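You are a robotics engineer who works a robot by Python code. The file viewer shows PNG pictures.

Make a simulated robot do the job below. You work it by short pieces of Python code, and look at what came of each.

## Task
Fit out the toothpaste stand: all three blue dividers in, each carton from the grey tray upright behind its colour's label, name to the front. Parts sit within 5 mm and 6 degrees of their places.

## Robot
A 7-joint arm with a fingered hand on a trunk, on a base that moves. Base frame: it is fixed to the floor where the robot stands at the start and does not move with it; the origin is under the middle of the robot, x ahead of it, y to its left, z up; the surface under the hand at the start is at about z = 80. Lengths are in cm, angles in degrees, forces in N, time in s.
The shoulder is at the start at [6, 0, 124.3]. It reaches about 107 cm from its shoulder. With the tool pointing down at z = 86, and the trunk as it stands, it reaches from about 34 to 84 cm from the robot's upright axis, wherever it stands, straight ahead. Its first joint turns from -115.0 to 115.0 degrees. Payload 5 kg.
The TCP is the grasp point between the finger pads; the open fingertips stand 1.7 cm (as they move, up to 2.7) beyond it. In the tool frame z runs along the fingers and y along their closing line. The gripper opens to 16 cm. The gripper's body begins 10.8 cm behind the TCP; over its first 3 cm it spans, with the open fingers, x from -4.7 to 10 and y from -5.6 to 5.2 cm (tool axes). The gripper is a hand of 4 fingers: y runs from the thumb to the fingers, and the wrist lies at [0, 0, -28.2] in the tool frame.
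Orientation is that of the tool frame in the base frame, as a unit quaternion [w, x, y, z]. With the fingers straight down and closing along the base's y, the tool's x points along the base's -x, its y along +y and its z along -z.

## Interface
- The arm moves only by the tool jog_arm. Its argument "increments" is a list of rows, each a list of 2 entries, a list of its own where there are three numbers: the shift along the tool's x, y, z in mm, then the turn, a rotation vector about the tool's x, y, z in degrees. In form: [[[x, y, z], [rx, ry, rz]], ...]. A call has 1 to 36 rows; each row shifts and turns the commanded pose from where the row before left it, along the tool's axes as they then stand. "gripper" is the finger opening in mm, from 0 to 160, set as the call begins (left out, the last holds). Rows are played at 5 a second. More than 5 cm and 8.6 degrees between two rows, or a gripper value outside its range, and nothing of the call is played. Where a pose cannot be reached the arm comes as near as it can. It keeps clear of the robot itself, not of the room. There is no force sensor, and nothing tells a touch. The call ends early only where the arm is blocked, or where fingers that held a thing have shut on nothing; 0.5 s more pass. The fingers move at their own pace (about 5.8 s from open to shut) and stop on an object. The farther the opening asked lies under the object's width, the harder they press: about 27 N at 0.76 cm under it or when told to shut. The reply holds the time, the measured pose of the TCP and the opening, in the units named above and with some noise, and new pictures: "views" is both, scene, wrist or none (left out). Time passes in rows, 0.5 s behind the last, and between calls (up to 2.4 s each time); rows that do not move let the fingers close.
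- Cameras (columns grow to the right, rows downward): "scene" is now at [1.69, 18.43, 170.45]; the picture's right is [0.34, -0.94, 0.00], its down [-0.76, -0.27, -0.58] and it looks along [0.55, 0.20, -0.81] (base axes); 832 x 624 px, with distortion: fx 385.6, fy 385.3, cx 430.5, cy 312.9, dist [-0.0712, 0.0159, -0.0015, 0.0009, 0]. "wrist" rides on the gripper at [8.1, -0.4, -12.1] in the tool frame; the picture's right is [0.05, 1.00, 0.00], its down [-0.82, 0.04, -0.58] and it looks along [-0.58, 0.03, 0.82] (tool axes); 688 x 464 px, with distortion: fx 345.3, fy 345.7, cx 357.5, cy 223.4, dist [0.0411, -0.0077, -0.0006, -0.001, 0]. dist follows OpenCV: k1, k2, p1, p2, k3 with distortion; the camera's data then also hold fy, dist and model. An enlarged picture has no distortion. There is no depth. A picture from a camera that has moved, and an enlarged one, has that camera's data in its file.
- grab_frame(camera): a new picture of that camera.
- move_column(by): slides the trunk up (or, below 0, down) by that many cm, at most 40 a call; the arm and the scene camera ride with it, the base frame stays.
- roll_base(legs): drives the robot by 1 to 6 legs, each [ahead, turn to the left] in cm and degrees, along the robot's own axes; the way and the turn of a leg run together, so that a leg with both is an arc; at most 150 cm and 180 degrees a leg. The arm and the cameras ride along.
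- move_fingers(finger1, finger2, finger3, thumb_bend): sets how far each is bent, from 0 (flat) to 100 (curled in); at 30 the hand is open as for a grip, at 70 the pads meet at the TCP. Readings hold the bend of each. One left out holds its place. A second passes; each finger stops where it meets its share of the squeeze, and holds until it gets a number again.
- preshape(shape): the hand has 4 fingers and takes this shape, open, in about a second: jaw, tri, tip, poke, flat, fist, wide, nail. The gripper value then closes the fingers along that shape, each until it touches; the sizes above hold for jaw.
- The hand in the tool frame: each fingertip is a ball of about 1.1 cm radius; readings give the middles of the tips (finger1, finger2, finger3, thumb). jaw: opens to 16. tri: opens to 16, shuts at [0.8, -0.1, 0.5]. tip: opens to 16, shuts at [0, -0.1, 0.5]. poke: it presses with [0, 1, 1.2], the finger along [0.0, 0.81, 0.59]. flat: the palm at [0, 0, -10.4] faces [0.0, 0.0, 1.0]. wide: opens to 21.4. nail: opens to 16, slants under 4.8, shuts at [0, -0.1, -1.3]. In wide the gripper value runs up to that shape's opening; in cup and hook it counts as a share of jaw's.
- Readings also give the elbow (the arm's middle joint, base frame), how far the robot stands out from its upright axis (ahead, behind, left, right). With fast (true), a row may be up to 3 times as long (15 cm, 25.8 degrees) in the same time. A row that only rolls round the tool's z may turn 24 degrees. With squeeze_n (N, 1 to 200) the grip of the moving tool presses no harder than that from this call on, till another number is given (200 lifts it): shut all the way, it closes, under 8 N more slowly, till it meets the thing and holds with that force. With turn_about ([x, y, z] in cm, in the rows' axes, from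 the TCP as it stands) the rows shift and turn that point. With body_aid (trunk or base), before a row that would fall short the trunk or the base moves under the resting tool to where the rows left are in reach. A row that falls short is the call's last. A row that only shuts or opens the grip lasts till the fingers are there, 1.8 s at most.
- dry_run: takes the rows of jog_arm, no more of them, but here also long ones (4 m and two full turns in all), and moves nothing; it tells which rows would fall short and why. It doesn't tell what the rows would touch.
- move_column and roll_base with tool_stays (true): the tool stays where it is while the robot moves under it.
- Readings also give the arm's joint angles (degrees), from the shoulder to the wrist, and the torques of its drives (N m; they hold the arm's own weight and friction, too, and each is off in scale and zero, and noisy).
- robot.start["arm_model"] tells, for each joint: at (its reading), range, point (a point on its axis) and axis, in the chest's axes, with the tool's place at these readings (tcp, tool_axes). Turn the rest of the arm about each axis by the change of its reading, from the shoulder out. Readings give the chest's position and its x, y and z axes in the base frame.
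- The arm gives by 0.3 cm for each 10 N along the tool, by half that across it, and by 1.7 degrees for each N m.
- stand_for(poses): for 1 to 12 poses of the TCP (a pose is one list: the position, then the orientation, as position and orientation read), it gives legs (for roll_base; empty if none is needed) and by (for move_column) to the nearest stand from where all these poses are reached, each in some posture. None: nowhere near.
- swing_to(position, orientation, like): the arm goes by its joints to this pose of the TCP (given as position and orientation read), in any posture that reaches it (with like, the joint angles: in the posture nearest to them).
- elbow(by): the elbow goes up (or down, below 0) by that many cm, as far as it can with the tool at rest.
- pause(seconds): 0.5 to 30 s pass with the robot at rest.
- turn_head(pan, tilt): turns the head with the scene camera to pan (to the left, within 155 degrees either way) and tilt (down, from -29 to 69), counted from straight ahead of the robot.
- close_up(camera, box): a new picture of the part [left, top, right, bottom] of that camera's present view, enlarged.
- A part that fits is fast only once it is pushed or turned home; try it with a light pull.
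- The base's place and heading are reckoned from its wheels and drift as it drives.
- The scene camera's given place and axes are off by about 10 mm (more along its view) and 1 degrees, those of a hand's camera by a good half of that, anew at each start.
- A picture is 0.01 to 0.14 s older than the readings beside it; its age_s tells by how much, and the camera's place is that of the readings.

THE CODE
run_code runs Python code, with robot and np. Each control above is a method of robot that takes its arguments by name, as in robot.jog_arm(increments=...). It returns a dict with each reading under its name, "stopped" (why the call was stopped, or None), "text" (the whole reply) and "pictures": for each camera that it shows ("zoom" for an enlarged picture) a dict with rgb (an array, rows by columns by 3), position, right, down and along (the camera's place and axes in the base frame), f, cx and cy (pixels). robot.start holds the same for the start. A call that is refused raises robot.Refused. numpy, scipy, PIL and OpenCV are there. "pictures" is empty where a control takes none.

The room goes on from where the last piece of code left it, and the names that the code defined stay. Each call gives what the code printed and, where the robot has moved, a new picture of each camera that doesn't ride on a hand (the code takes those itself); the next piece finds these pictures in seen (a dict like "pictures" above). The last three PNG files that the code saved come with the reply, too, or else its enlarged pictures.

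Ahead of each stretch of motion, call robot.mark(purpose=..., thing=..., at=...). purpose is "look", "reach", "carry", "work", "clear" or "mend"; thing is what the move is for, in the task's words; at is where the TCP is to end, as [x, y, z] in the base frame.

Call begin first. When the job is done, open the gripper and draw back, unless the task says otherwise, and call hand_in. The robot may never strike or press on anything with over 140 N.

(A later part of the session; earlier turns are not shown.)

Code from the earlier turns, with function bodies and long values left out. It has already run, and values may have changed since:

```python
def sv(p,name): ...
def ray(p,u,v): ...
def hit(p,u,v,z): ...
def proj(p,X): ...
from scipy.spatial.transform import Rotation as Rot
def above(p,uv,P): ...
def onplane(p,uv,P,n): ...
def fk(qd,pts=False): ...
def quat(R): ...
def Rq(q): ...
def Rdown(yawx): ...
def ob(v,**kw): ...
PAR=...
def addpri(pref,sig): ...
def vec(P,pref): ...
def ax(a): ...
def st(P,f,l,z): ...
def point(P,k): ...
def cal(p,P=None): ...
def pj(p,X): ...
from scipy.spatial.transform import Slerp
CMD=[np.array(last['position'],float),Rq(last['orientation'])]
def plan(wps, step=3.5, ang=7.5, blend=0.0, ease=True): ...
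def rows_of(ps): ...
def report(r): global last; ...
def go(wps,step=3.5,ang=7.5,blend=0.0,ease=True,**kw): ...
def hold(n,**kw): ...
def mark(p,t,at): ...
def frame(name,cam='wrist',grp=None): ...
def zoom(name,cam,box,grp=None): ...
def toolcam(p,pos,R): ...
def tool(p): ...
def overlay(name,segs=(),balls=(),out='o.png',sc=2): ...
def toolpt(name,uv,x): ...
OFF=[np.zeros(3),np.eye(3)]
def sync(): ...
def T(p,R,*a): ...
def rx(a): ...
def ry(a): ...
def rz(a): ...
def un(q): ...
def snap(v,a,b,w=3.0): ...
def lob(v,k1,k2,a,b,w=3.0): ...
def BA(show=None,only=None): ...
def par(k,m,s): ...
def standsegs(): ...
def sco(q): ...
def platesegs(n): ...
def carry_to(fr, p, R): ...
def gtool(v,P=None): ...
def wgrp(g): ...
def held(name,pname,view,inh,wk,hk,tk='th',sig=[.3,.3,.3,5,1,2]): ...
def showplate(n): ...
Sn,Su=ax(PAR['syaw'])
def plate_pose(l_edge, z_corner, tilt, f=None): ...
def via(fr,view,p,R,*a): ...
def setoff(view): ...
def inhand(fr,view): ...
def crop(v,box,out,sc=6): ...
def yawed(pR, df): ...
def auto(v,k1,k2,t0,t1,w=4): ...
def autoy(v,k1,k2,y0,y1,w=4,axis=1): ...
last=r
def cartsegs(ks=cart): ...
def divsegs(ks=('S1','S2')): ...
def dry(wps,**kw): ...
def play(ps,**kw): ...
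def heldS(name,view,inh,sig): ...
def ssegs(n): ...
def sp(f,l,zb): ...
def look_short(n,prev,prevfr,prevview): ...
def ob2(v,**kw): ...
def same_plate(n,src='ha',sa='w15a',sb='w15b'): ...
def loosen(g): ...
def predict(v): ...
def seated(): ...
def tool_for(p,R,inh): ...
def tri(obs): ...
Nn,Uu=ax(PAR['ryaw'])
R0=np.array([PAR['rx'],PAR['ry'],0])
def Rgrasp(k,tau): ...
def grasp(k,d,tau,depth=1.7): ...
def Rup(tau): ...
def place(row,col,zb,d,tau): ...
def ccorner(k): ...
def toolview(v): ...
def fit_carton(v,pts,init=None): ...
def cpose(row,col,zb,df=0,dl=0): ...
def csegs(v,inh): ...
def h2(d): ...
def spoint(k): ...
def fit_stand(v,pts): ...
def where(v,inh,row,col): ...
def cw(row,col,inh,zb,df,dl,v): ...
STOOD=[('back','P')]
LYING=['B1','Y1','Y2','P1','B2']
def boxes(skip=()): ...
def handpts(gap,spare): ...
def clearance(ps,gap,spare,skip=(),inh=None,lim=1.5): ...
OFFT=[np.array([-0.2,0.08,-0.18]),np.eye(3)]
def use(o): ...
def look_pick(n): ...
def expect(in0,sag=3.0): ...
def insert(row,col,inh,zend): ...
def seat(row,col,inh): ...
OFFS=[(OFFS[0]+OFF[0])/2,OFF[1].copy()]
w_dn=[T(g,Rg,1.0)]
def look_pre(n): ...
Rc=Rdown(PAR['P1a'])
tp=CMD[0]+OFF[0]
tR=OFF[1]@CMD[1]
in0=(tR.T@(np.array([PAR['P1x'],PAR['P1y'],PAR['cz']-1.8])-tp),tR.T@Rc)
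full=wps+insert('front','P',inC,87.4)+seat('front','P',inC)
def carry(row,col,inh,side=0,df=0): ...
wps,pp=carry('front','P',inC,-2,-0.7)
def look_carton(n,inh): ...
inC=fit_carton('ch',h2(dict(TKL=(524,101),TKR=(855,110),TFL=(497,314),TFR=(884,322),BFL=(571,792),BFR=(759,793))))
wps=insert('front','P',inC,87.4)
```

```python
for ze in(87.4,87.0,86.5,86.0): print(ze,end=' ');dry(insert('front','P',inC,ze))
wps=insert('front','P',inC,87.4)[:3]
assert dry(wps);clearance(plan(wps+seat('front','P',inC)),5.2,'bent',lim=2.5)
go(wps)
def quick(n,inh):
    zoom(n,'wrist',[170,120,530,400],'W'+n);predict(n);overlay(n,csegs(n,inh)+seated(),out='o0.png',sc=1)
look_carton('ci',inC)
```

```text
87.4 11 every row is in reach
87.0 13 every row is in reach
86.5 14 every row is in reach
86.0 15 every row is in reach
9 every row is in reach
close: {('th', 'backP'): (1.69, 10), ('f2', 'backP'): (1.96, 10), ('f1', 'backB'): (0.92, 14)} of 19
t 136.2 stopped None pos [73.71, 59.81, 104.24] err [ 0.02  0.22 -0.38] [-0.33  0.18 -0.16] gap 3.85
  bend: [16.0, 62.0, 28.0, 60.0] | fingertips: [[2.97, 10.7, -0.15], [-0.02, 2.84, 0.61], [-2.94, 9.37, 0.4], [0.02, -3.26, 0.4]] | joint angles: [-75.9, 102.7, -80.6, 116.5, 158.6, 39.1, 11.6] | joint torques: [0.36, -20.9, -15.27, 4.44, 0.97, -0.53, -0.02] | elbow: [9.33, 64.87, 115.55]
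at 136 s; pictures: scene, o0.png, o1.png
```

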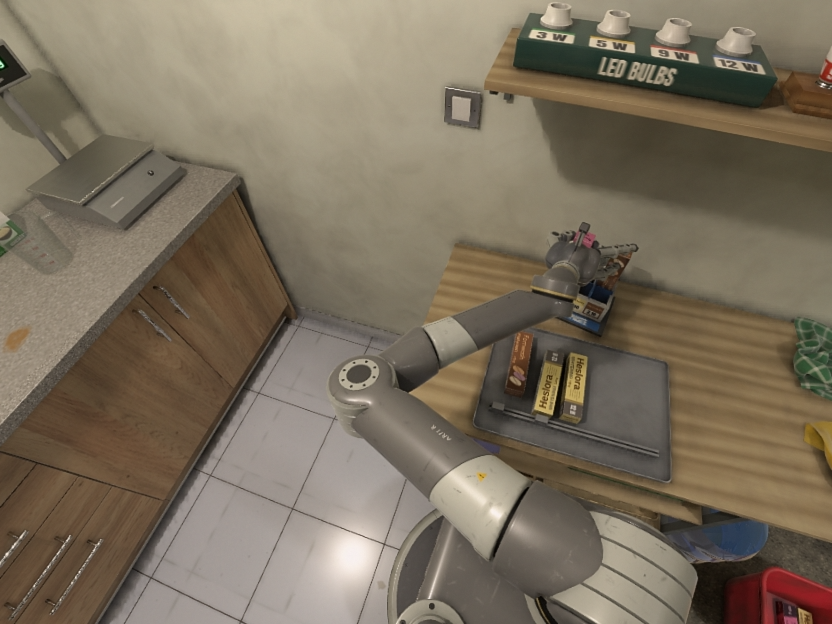

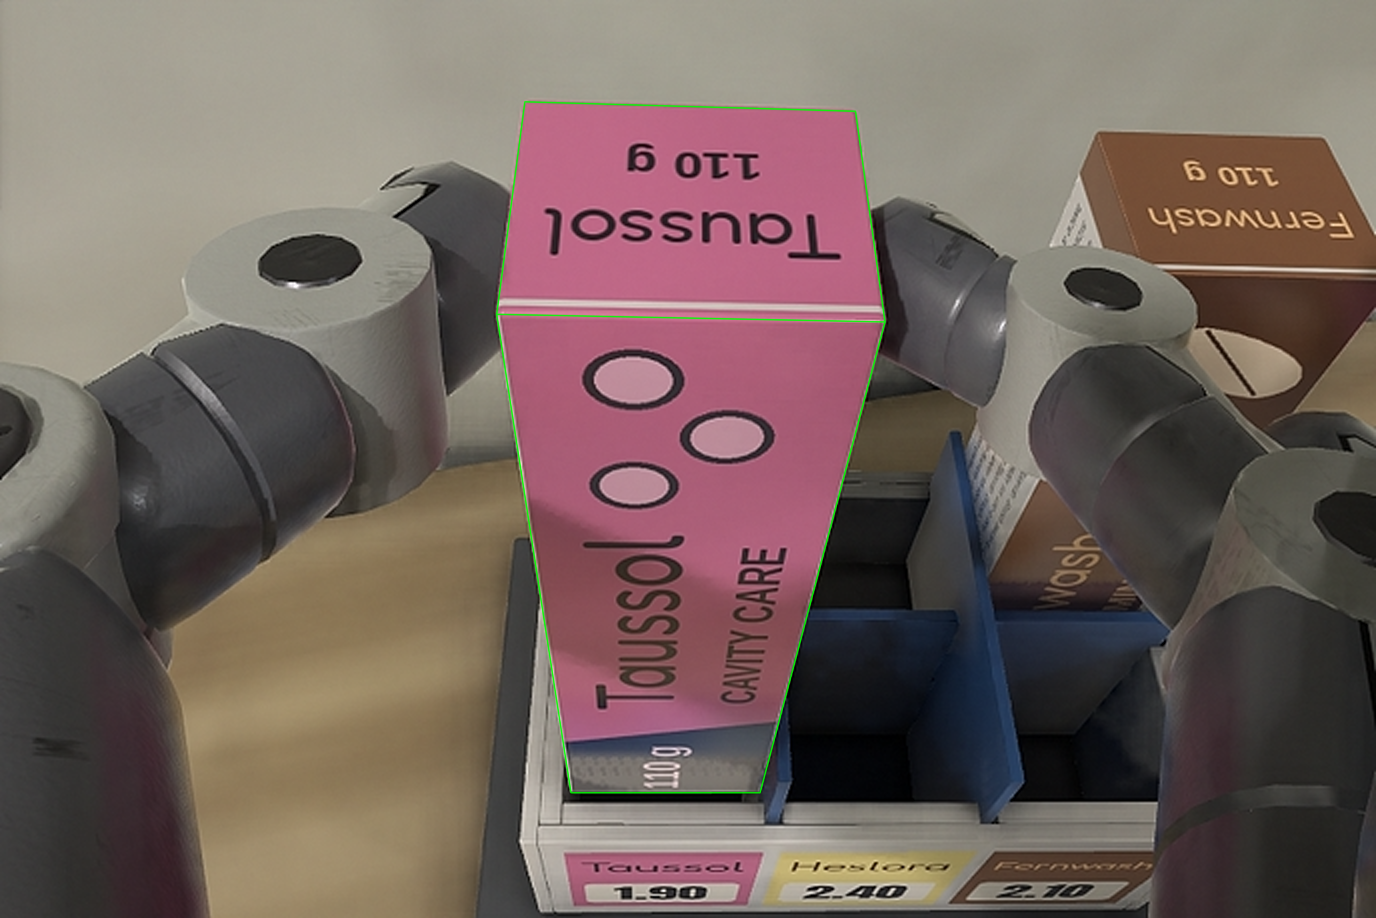

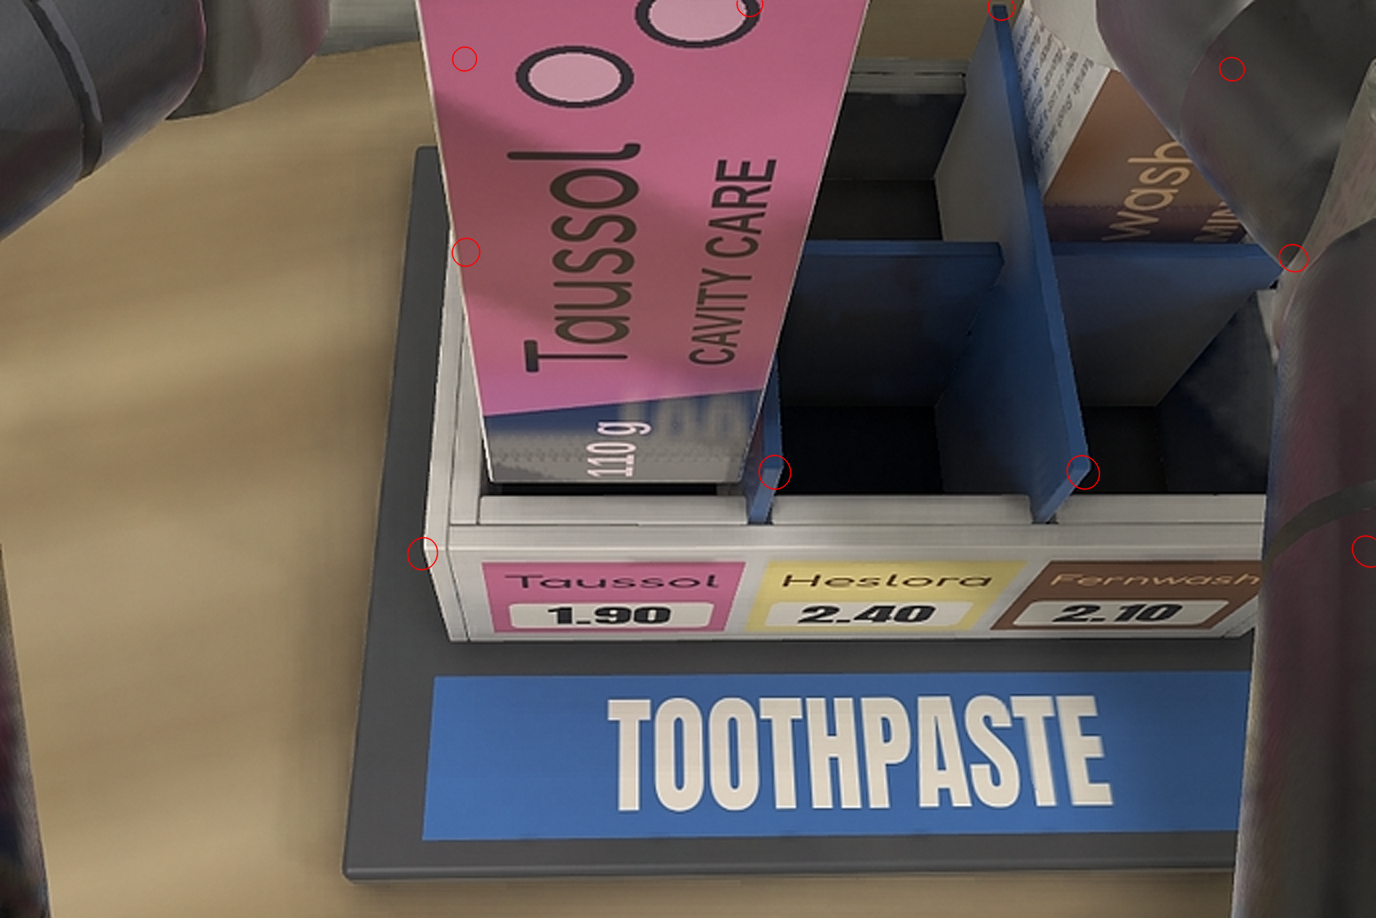

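```python
def column(by):
    r=robot.move_column(by=by);CMD[0]=CMD[0]+[0,0,by];report(r);print([l for l in r['text'].split('\n') if l.startswith(('chest p','trunk'))]);return r
column(-6.5)
look_carton('cj',inC)
```

```text
t 137.6 stopped None pos [73.64, 59.7, 97.75] err [-0.05  0.11 -0.37] [-0.26  0.19 -0.25] gap 3.85
  bend: [16.0, 62.0, 28.0, 60.0] | fingertips: [[2.97, 10.7, -0.15], [-0.02, 2.84, 0.61], [-2.94, 9.37, 0.4], [0.02, -3.26, 0.4]] | joint angles: [-75.9, 103.1, -80.7, 116.4, 158.5, 39.2, 12.0] | joint torques: [0.75, -20.45, -15.0, 4.27, 1.06, -0.59, -0.13] | elbow: [9.19, 65.21, 108.51]
['trunk travel left (down, up): [-78.8, 20.2]', 'chest position: [4.4, 25.34, 117.88]']
at 138 s; pictures: scene, o0.png, o1.png
```

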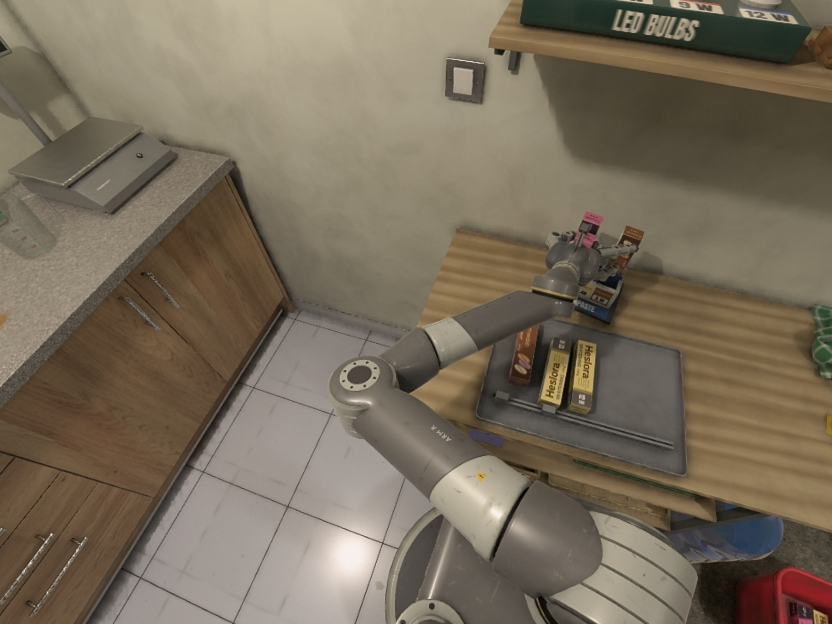

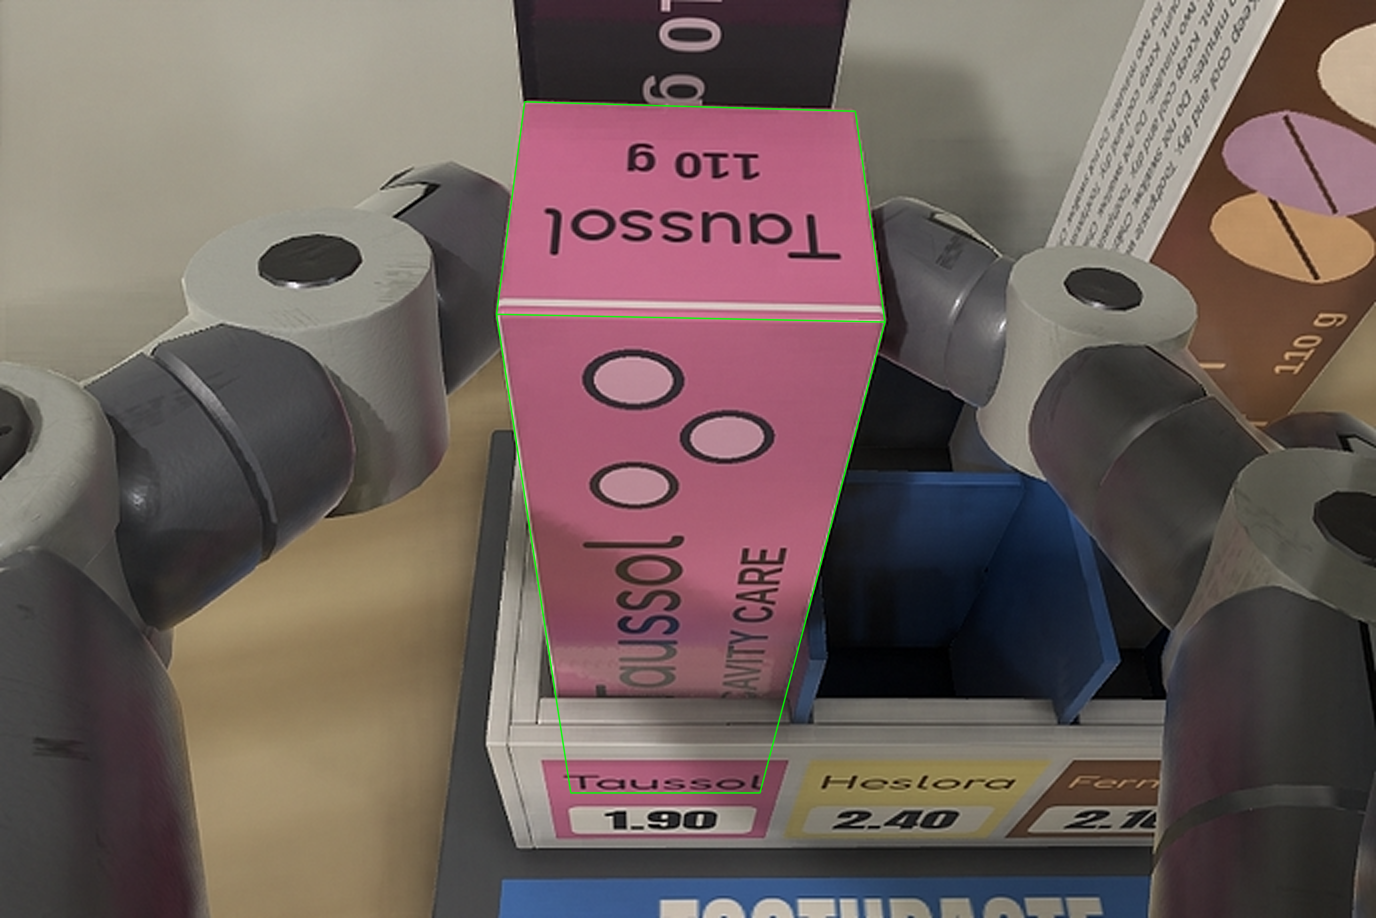

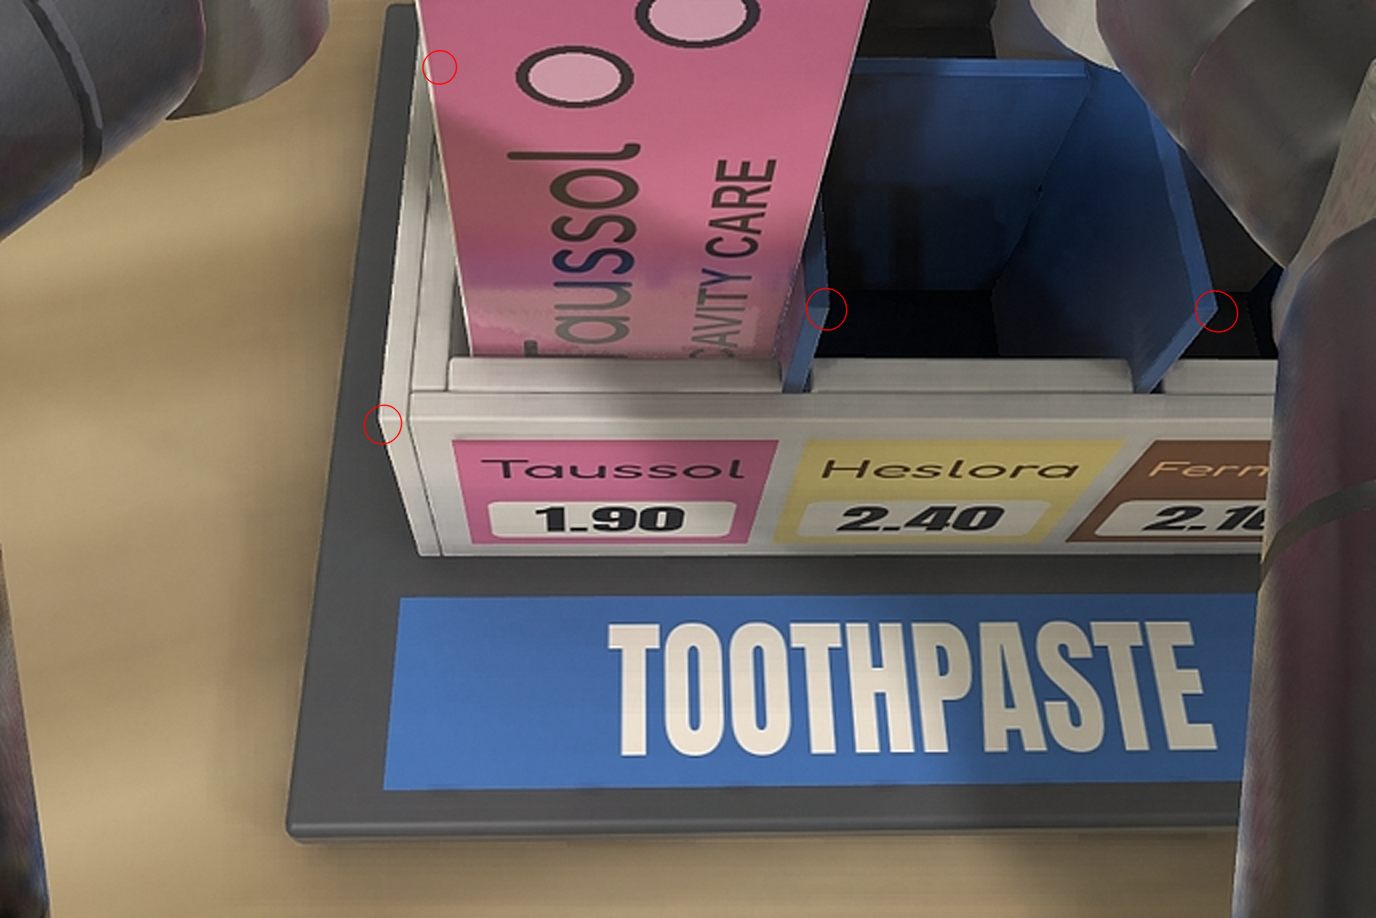

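```python
go([(CMD[0]-[0,0,0.5],None,0.3)])
c=CMD[0].copy();OFFS=[(OFFS[0]+OFF[0])/2,OFF[1].copy()]
mark('clear','second pink Taussol carton',c-Sn*6+[0,0,2.5])
hold(1,gripper=53);assert last['finger_gap']>4.9
zoom('ck','wrist',[130,0,570,400],'Wck')
STOOD.append(('front','P'));use(OFFT)
def tr(u,n,z): return R0+Uu*u+Nn*n+[0,0,z]
TH=np.array([0.03,-3.92,0.42])
def by_thumb(u,n,z,R,v): return T(tr(u,n,z)-R@TH,R,v)
Ry0=rz(-3)@Rgrasp('Y2',19);Ry1=rz(-10)@Rgrasp('Y2',19)
wps=[(c-Sn*5+[0,0,2.5],None,2),by_thumb(24.95,19,91,Ry0,3.5),by_thumb(24.95,20.3,85.9,Ry0,1.5)]
w_dn=[by_thumb(24.95,20.3,81.9,Ry0,1.0),by_thumb(24.5,20.05,81.85,Ry0,0.4),by_thumb(22.45,20.1,81.85,Ry1,0.5)]
print(dry(wps+w_dn,blend=1.2,ang=6));clearance(plan(wps,blend=1.2,ang=6),5.3,'flat',lim=2.5);clearance(plan(wps+w_dn+[by_thumb(22.6,18.9,81.85,Ry1,0.5)])[-14:],5.3,'flat',lim=2.5)
```

```text
t 138.7 stopped None pos [73.62, 59.67, 97.22] err [-0.07  0.08 -0.4 ] [-0.35  0.18 -0.32] gap 3.85
  bend: [16.0, 62.0, 28.0, 60.0] | fingertips: [[2.97, 10.7, -0.15], [-0.02, 2.84, 0.61], [-2.94, 9.37, 0.4], [0.02, -3.26, 0.4]] | joint angles: [-75.8, 102.4, -79.8, 116.3, 160.1, 38.8, 10.1] | joint torques: [0.25, -21.42, -15.37, 4.81, 0.86, -0.44, -0.11] | elbow: [8.88, 65.03, 108.96]
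t 140.2 stopped None pos [73.62, 59.7, 97.24] err [-0.07  0.11 -0.38] [-0.26  0.19 -0.25] gap 5.14
  bend: [3.0, 57.0, 2.0, 57.0] | fingertips: [[2.99, 12.33, -1.35], [0.0, 3.68, 0.68], [-3.03, 12.39, -1.51], [-0.01, -3.95, 0.4]] | joint angles: [-75.8, 102.4, -79.8, 116.2, 160.1, 38.7, 10.2] | joint torques: [0.67, -20.69, -14.64, 4.32, 0.76, -0.3, -0.11] | elbow: [8.88, 65.03, 108.96]
34 every row is in reach
True
close: {('f2', 'backP'): (2.28, 0), ('f2', 'frontP'): (0.76, 1), ('th', 'backP'): (1.81, 0), ('th', 'frontP'): (0.08, 0), ('th', 'Y1'): (1.42, 24), ('th', 'Y2'): (1.49, 24), ('f2', 'Y2'): (1.71, 24)} of 25
close: {('f2', 'Y2'): (0.56, 3), ('th', 'Y1'): (0.09, 5), ('th', 'Y2'): (-2.09, 12), ('cam', 'div'): (1.62, 5), ('cam', 'stand'): (2.3, 9)} of 14
at 140 s; pictures: scene, ck.png
```

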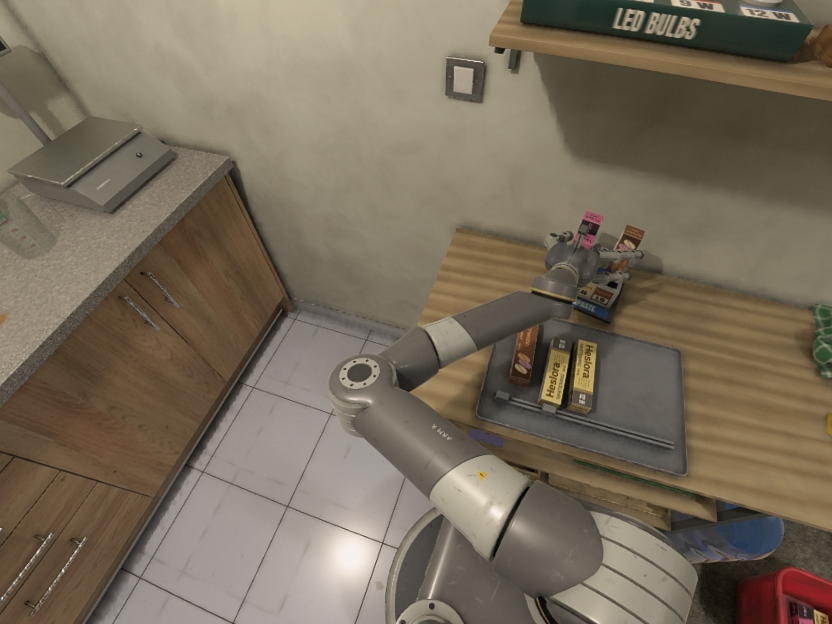

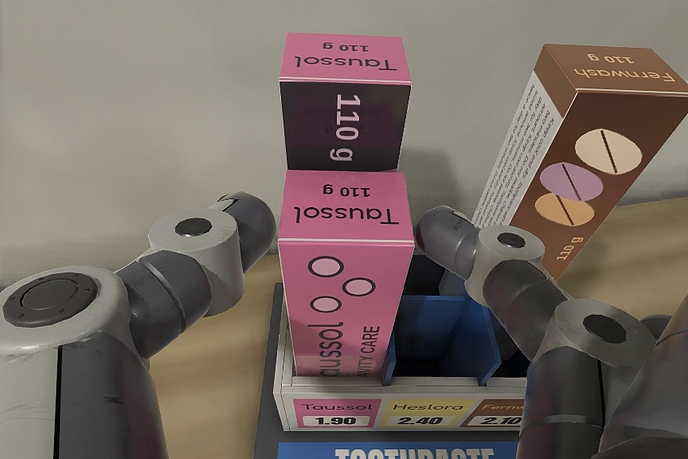

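```python
Ry0=rz(-3)@Rgrasp('Y2',17);Ry1=rz(-10)@Rgrasp('Y2',17)
wps=[(c-Sn*5+[0,0,2.5],None,2),by_thumb(24.95,19,91,Ry0,3.5),by_thumb(24.95,20.3,85.9,Ry0,1.5)]
assert dry(wps,blend=1.2,ang=6)
mark('reach','yellow Heslora carton',tr(22.6,18.9,81.85)-Ry1@TH)
go(wps,blend=1.2,ang=6)
look_pre('pd')
```

```text
24 every row is in reach
t 145.5 stopped None pos [59.78, 45.76, 86.47] err [ 0.    0.1  -0.14] [-0.57  0.1  -0.17] gap 5.17
  bend: [2.0, 57.0, 2.0, 57.0] | fingertips: [[2.99, 12.31, -1.48], [0.0, 3.68, 0.68], [-3.03, 12.39, -1.51], [-0.01, -3.95, 0.4]] | joint angles: [-39.5, 72.5, -64.2, 88.0, 28.6, 93.7, 25.5] | joint torques: [0.31, -28.29, -11.23, -2.57, -0.54, 0.0, 0.15] | elbow: [31.5, 58.34, 128.06]
at 146 s; pictures: scene, pd.png, o0.png
```

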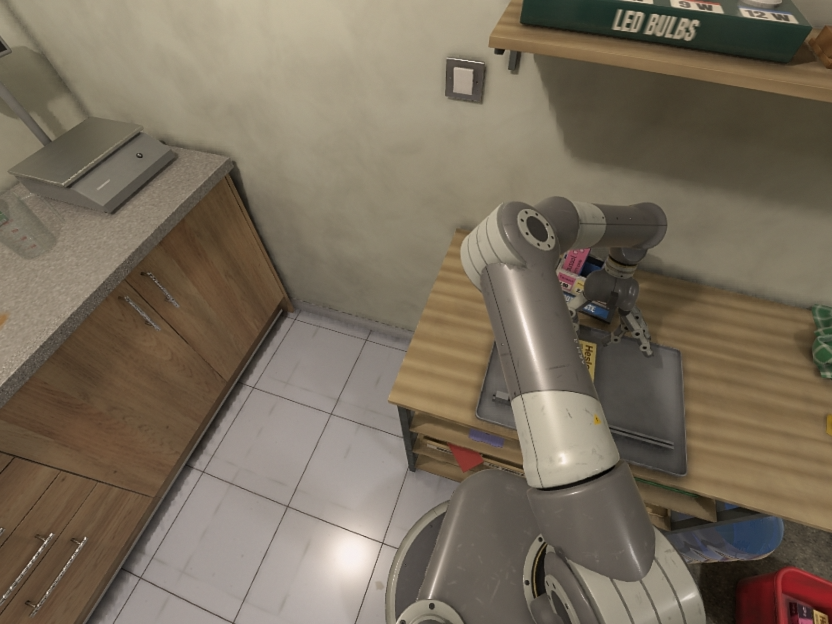

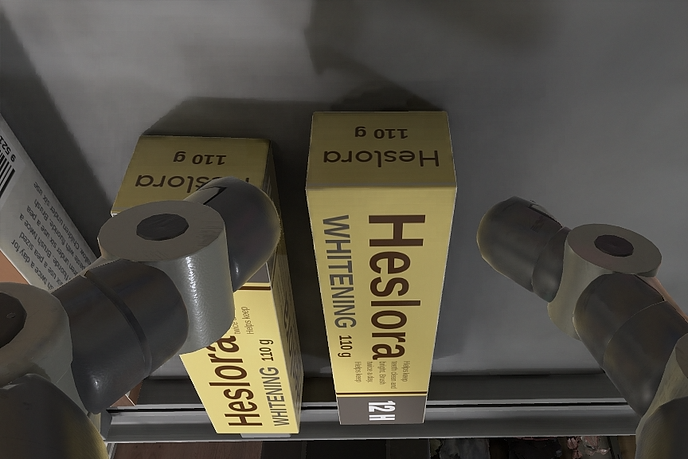

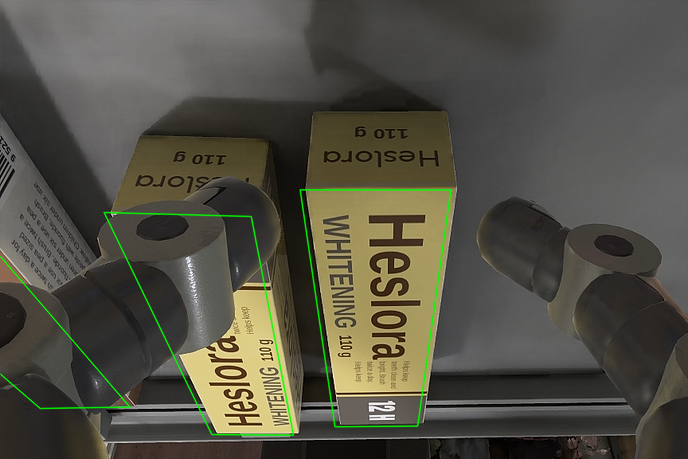

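```python
go([by_thumb(24.85,20.25,81.95,Ry0,1.0),by_thumb(24.5,20.05,81.85,Ry0,0.35),by_thumb(22.35,20.1,81.85,Ry1,0.5)])
look_pick('pe')
```

```text
t 148.2 stopped None pos [60.3, 43.16, 82.49] err [ 0.09  0.12 -0.07] [ 0.08 -0.06 -0.18] gap 5.25
  bend: [2.0, 57.0, 2.0, 56.0] | fingertips: [[2.99, 12.31, -1.48], [0.0, 3.68, 0.68], [-3.03, 12.39, -1.51], [-0.02, -4.01, 0.42]] | joint angles: [-35.7, 76.2, -63.1, 87.9, 33.9, 92.3, 27.9] | joint torques: [1.05, -25.63, -11.49, -2.36, -0.56, -0.36, 0.19] | elbow: [33.83, 57.46, 125.2]
at 148 s; pictures: scene, pe.png, o0.png
```

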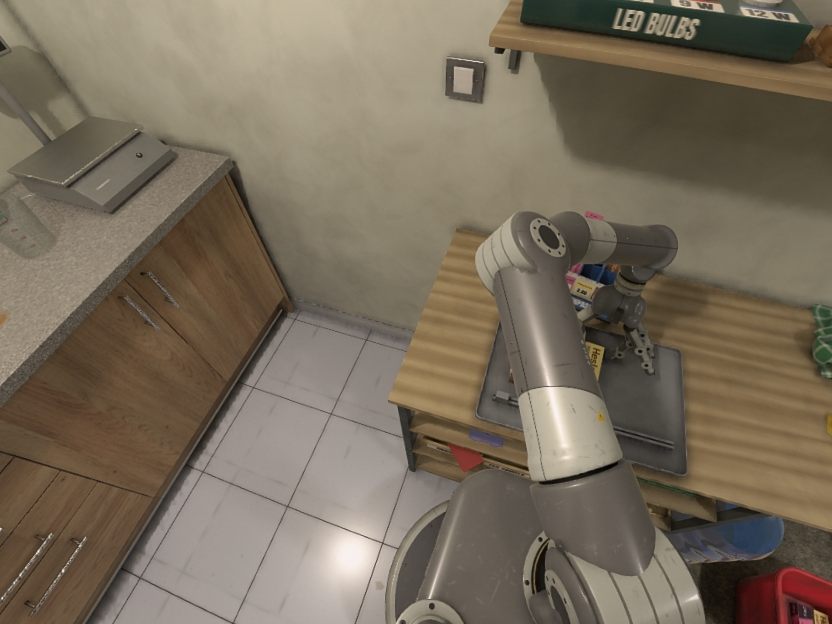

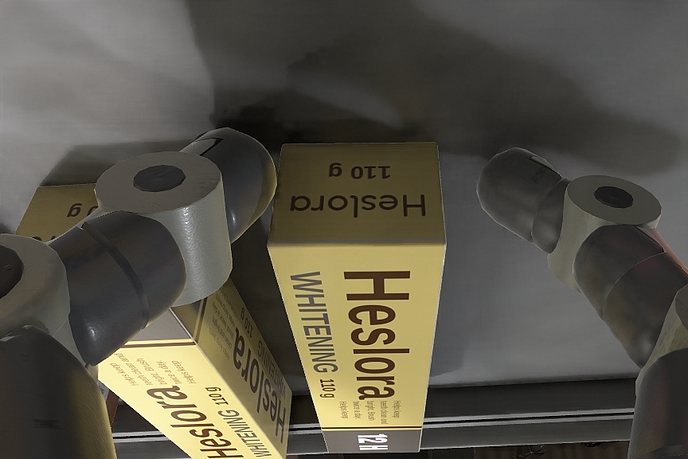

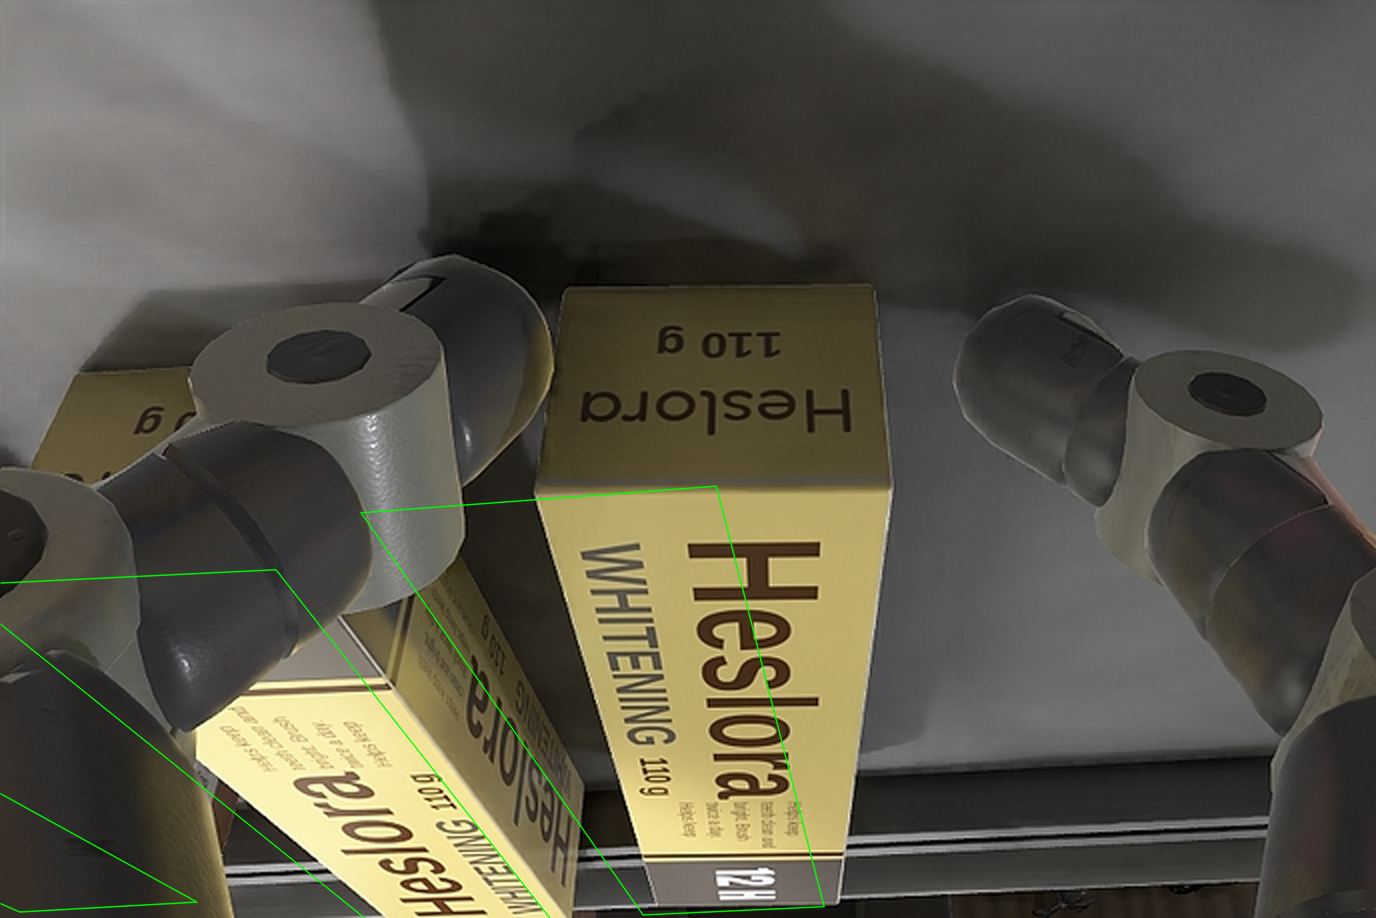

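```python
in0=fit_carton('pe',h2(dict(TKL=(564,287),TKR=(875,285),TFL=(535,490),TFR=(892,488),BFL=(656,905),BFR=(839,904))))
def align(in0,d,zc=-0.15):
    # move the open hand so that the pinch is d from the end, centred and square
    tp=CMD[0]+OFF[0];tR=OFF[1]@CMD[1];q=tp+tR@in0[0];Q=tR@in0[1]
    e=Rot.from_matrix(in0[1]).as_euler('yxz',degrees=True);R=rz(-(e[2]+1.2))@tR
    return T(q+Q@np.array([-d,0,zc])-R@np.array([0,-.1,.5]),R,0.5),(q,Q)
wp,(q,Q)=align(in0,1.05);print(un(wp[0])-un(CMD[0]),un(q))
mid=(CMD[0]+Q[:,1]*((wp[0]-CMD[0])@Q[:,1]),wp[1],0.3)
LYING.remove('Y2');print(clearance(plan([mid,wp]),5.3,'flat',lim=2))
go([mid,wp])
look_pick('pf')
```

```text
res 1.4 angles [16.99  0.28 -3.82] pinch in carton [ 0.05  0.4  -0.26]
[ 0.61 -1.03 -0.11] [19.09 19.44 81.64]
close: {('th', 'Y1'): (-0.22, 5)} of 6
-0.22
t 149.8 stopped None pos [59.06, 43.14, 82.49] err [ 0.04 -0.03  0.04] [ 0.02  0.13 -0.57] gap 5.18
  bend: [2.0, 57.0, 2.0, 57.0] | fingertips: [[2.99, 12.31, -1.48], [0.0, 3.68, 0.68], [-3.03, 12.39, -1.51], [-0.03, -3.72, 0.34]] | joint angles: [-37.2, 75.4, -62.8, 90.5, 34.2, 90.5, 26.3] | joint torques: [0.09, -24.87, -8.07, -1.41, -0.66, 0.24, -0.01] | elbow: [32.74, 57.89, 126.01]
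at 150 s; pictures: scene, pf.png, o0.png
```

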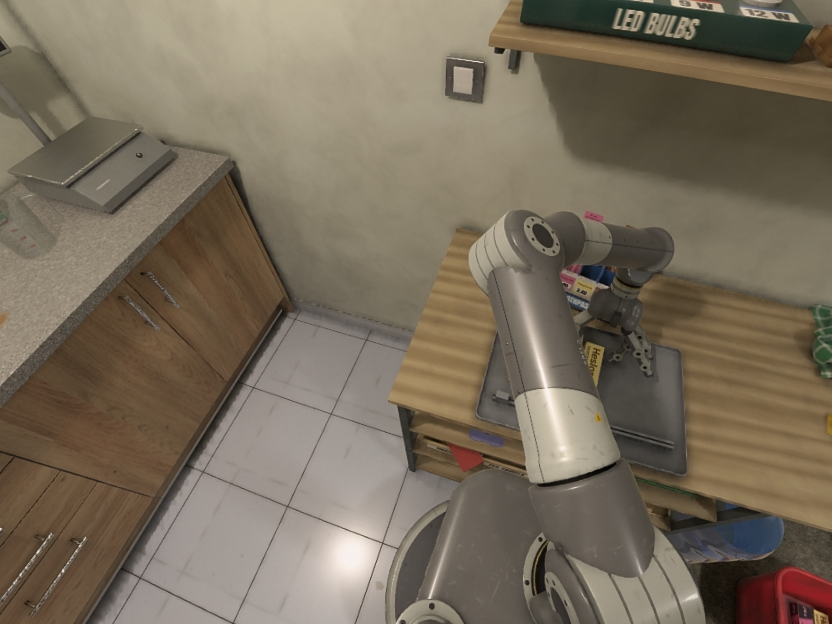

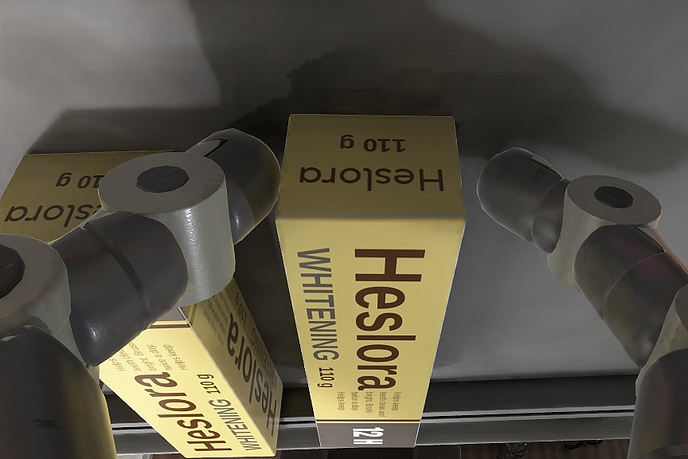

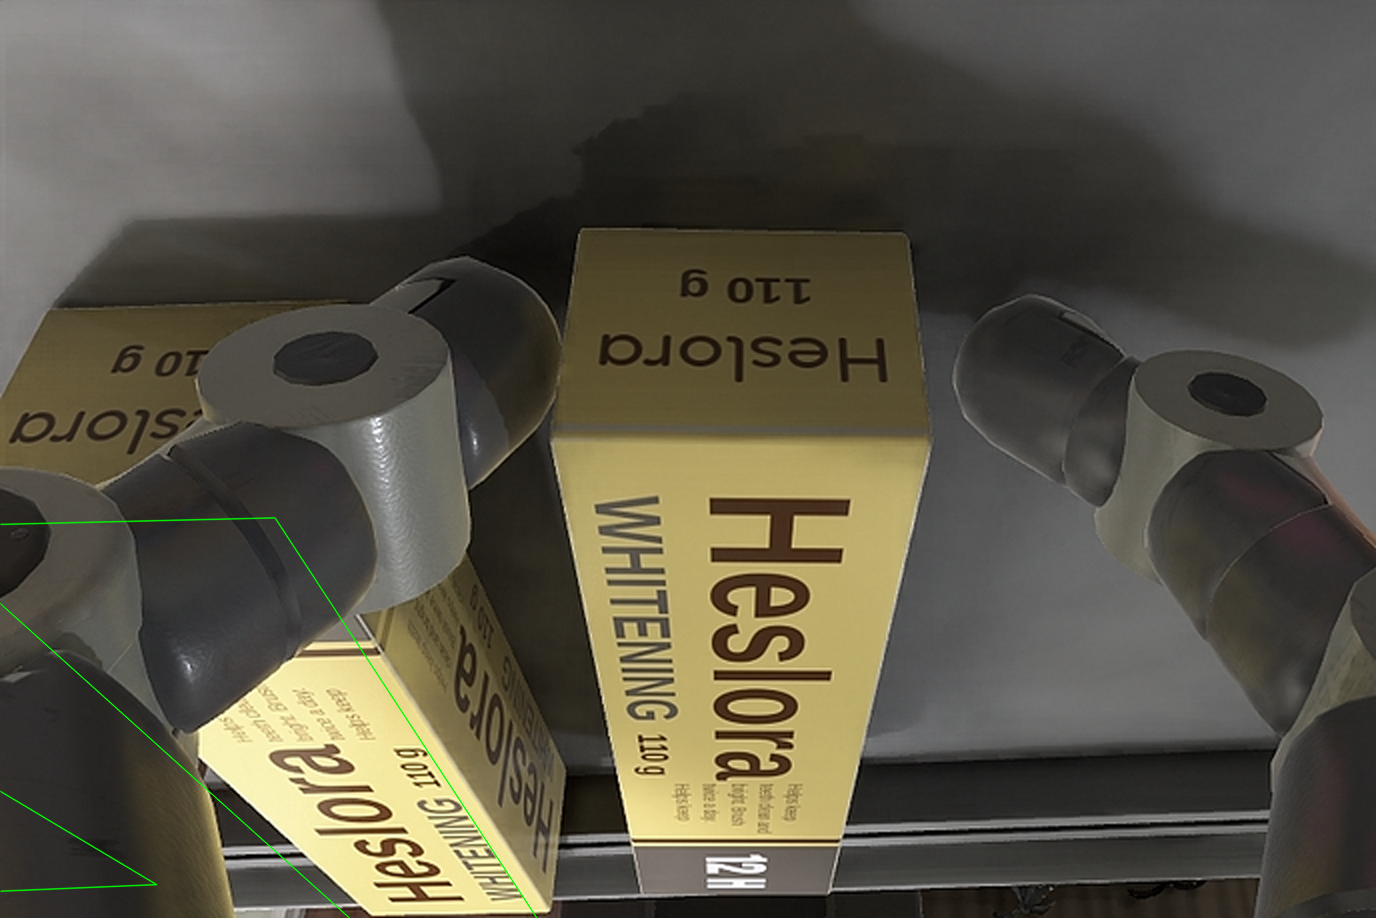

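```python
in0=fit_carton('pf',h2(dict(TKL=(580,229),TKR=(907,233),TFL=(552,435),TFR=(932,438),BFL=(641,893),BFR=(831,893))))
inC=expect(in0,3.3)
def carry(row,col,inh,side=0,df=0,dl=0,lead=7):
    use(OFFT);p0=CMD[0]+OFF[0];Ra=OFF[1]@CMD[1];pp,Rp=tool_for(*cpose(row,col,92.0,df,dl),inh)
    R60=Slerp([0,1],Rot.from_matrix([Ra,Rp]))(0.66).as_matrix()
    w=[T(p0+[0,0,1.2],Ra,1.0),T(p0+[0,0,19]-Nn*0.5,R60)];use(OFFS)
    return w+[T(pp+[0,0,1.0]-Sn*lead+Su*side,Rp),T(pp+[0,0,0.6],Rp,2.5),T(pp,Rp,1)],pp
wps,pp=carry('back','Y',inC,-1.5,-4.8,-0.4)
assert dry(wps+[cw('back','Y',inC,91.6,.25,0,1)]+insert('back','Y',inC,86.9),blend=1.2,ang=5)
assert clearance(plan(wps,blend=1.2,ang=5)[4:],4.3,'bent',inh=inC)>0.4
hold(1,gripper=33,squeeze_n=24);assert 3.6<last['finger_gap']<4.5
mark('carry','yellow Heslora carton',pp+Sn*4.8-[0,0,5])
go(wps,blend=1.2,ang=5)
look_carton('cl',inC)
```

```text
res 1.5 angles [16.85  1.24 -1.93] pinch in carton [-0.98  0.05 -0.26]
21 every row is in reach
close: {('carton', 'frontP'): (1.04, 20), ('carton', 'div'): (1.06, 20), ('carton', 'backB'): (1.22, 20)} of 21
t 151.1 stopped None pos [59.04, 43.33, 82.56] err [0.02 0.16 0.11] [0.08 0.28 0.  ] gap 3.89
  bend: [11.0, 62.0, 11.0, 59.0] | fingertips: [[2.98, 11.32, -0.62], [-0.02, 2.72, 0.62], [-2.99, 11.48, -0.59], [0.03, -3.32, 0.42]] | joint angles: [-37.3, 75.3, -62.7, 90.4, 34.0, 90.5, 26.1] | joint torques: [1.76, -23.24, -9.95, -1.48, -1.13, -0.91, 0.22] | elbow: [32.67, 57.93, 125.77]
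t 156.6 stopped None pos [74.25, 54.43, 108.4] err [ 0.02  0.21 -0.35] [-0.45  0.08 -0.01] gap 3.82
  bend: [27.0, 61.0, 27.0, 60.0] | fingertips: [[3.03, 9.4, 0.47], [0.0, 2.83, 0.59], [-2.98, 9.42, 0.47], [0.03, -3.32, 0.42]] | joint angles: [-70.6, 82.7, -86.4, 123.0, 140.7, 49.2, -0.3] | joint torques: [0.59, -21.16, -15.68, -0.21, 1.35, 0.02, -0.18] | elbow: [12.67, 65.87, 122.63]
at 157 s; pictures: scene, o0.png, o1.png
```

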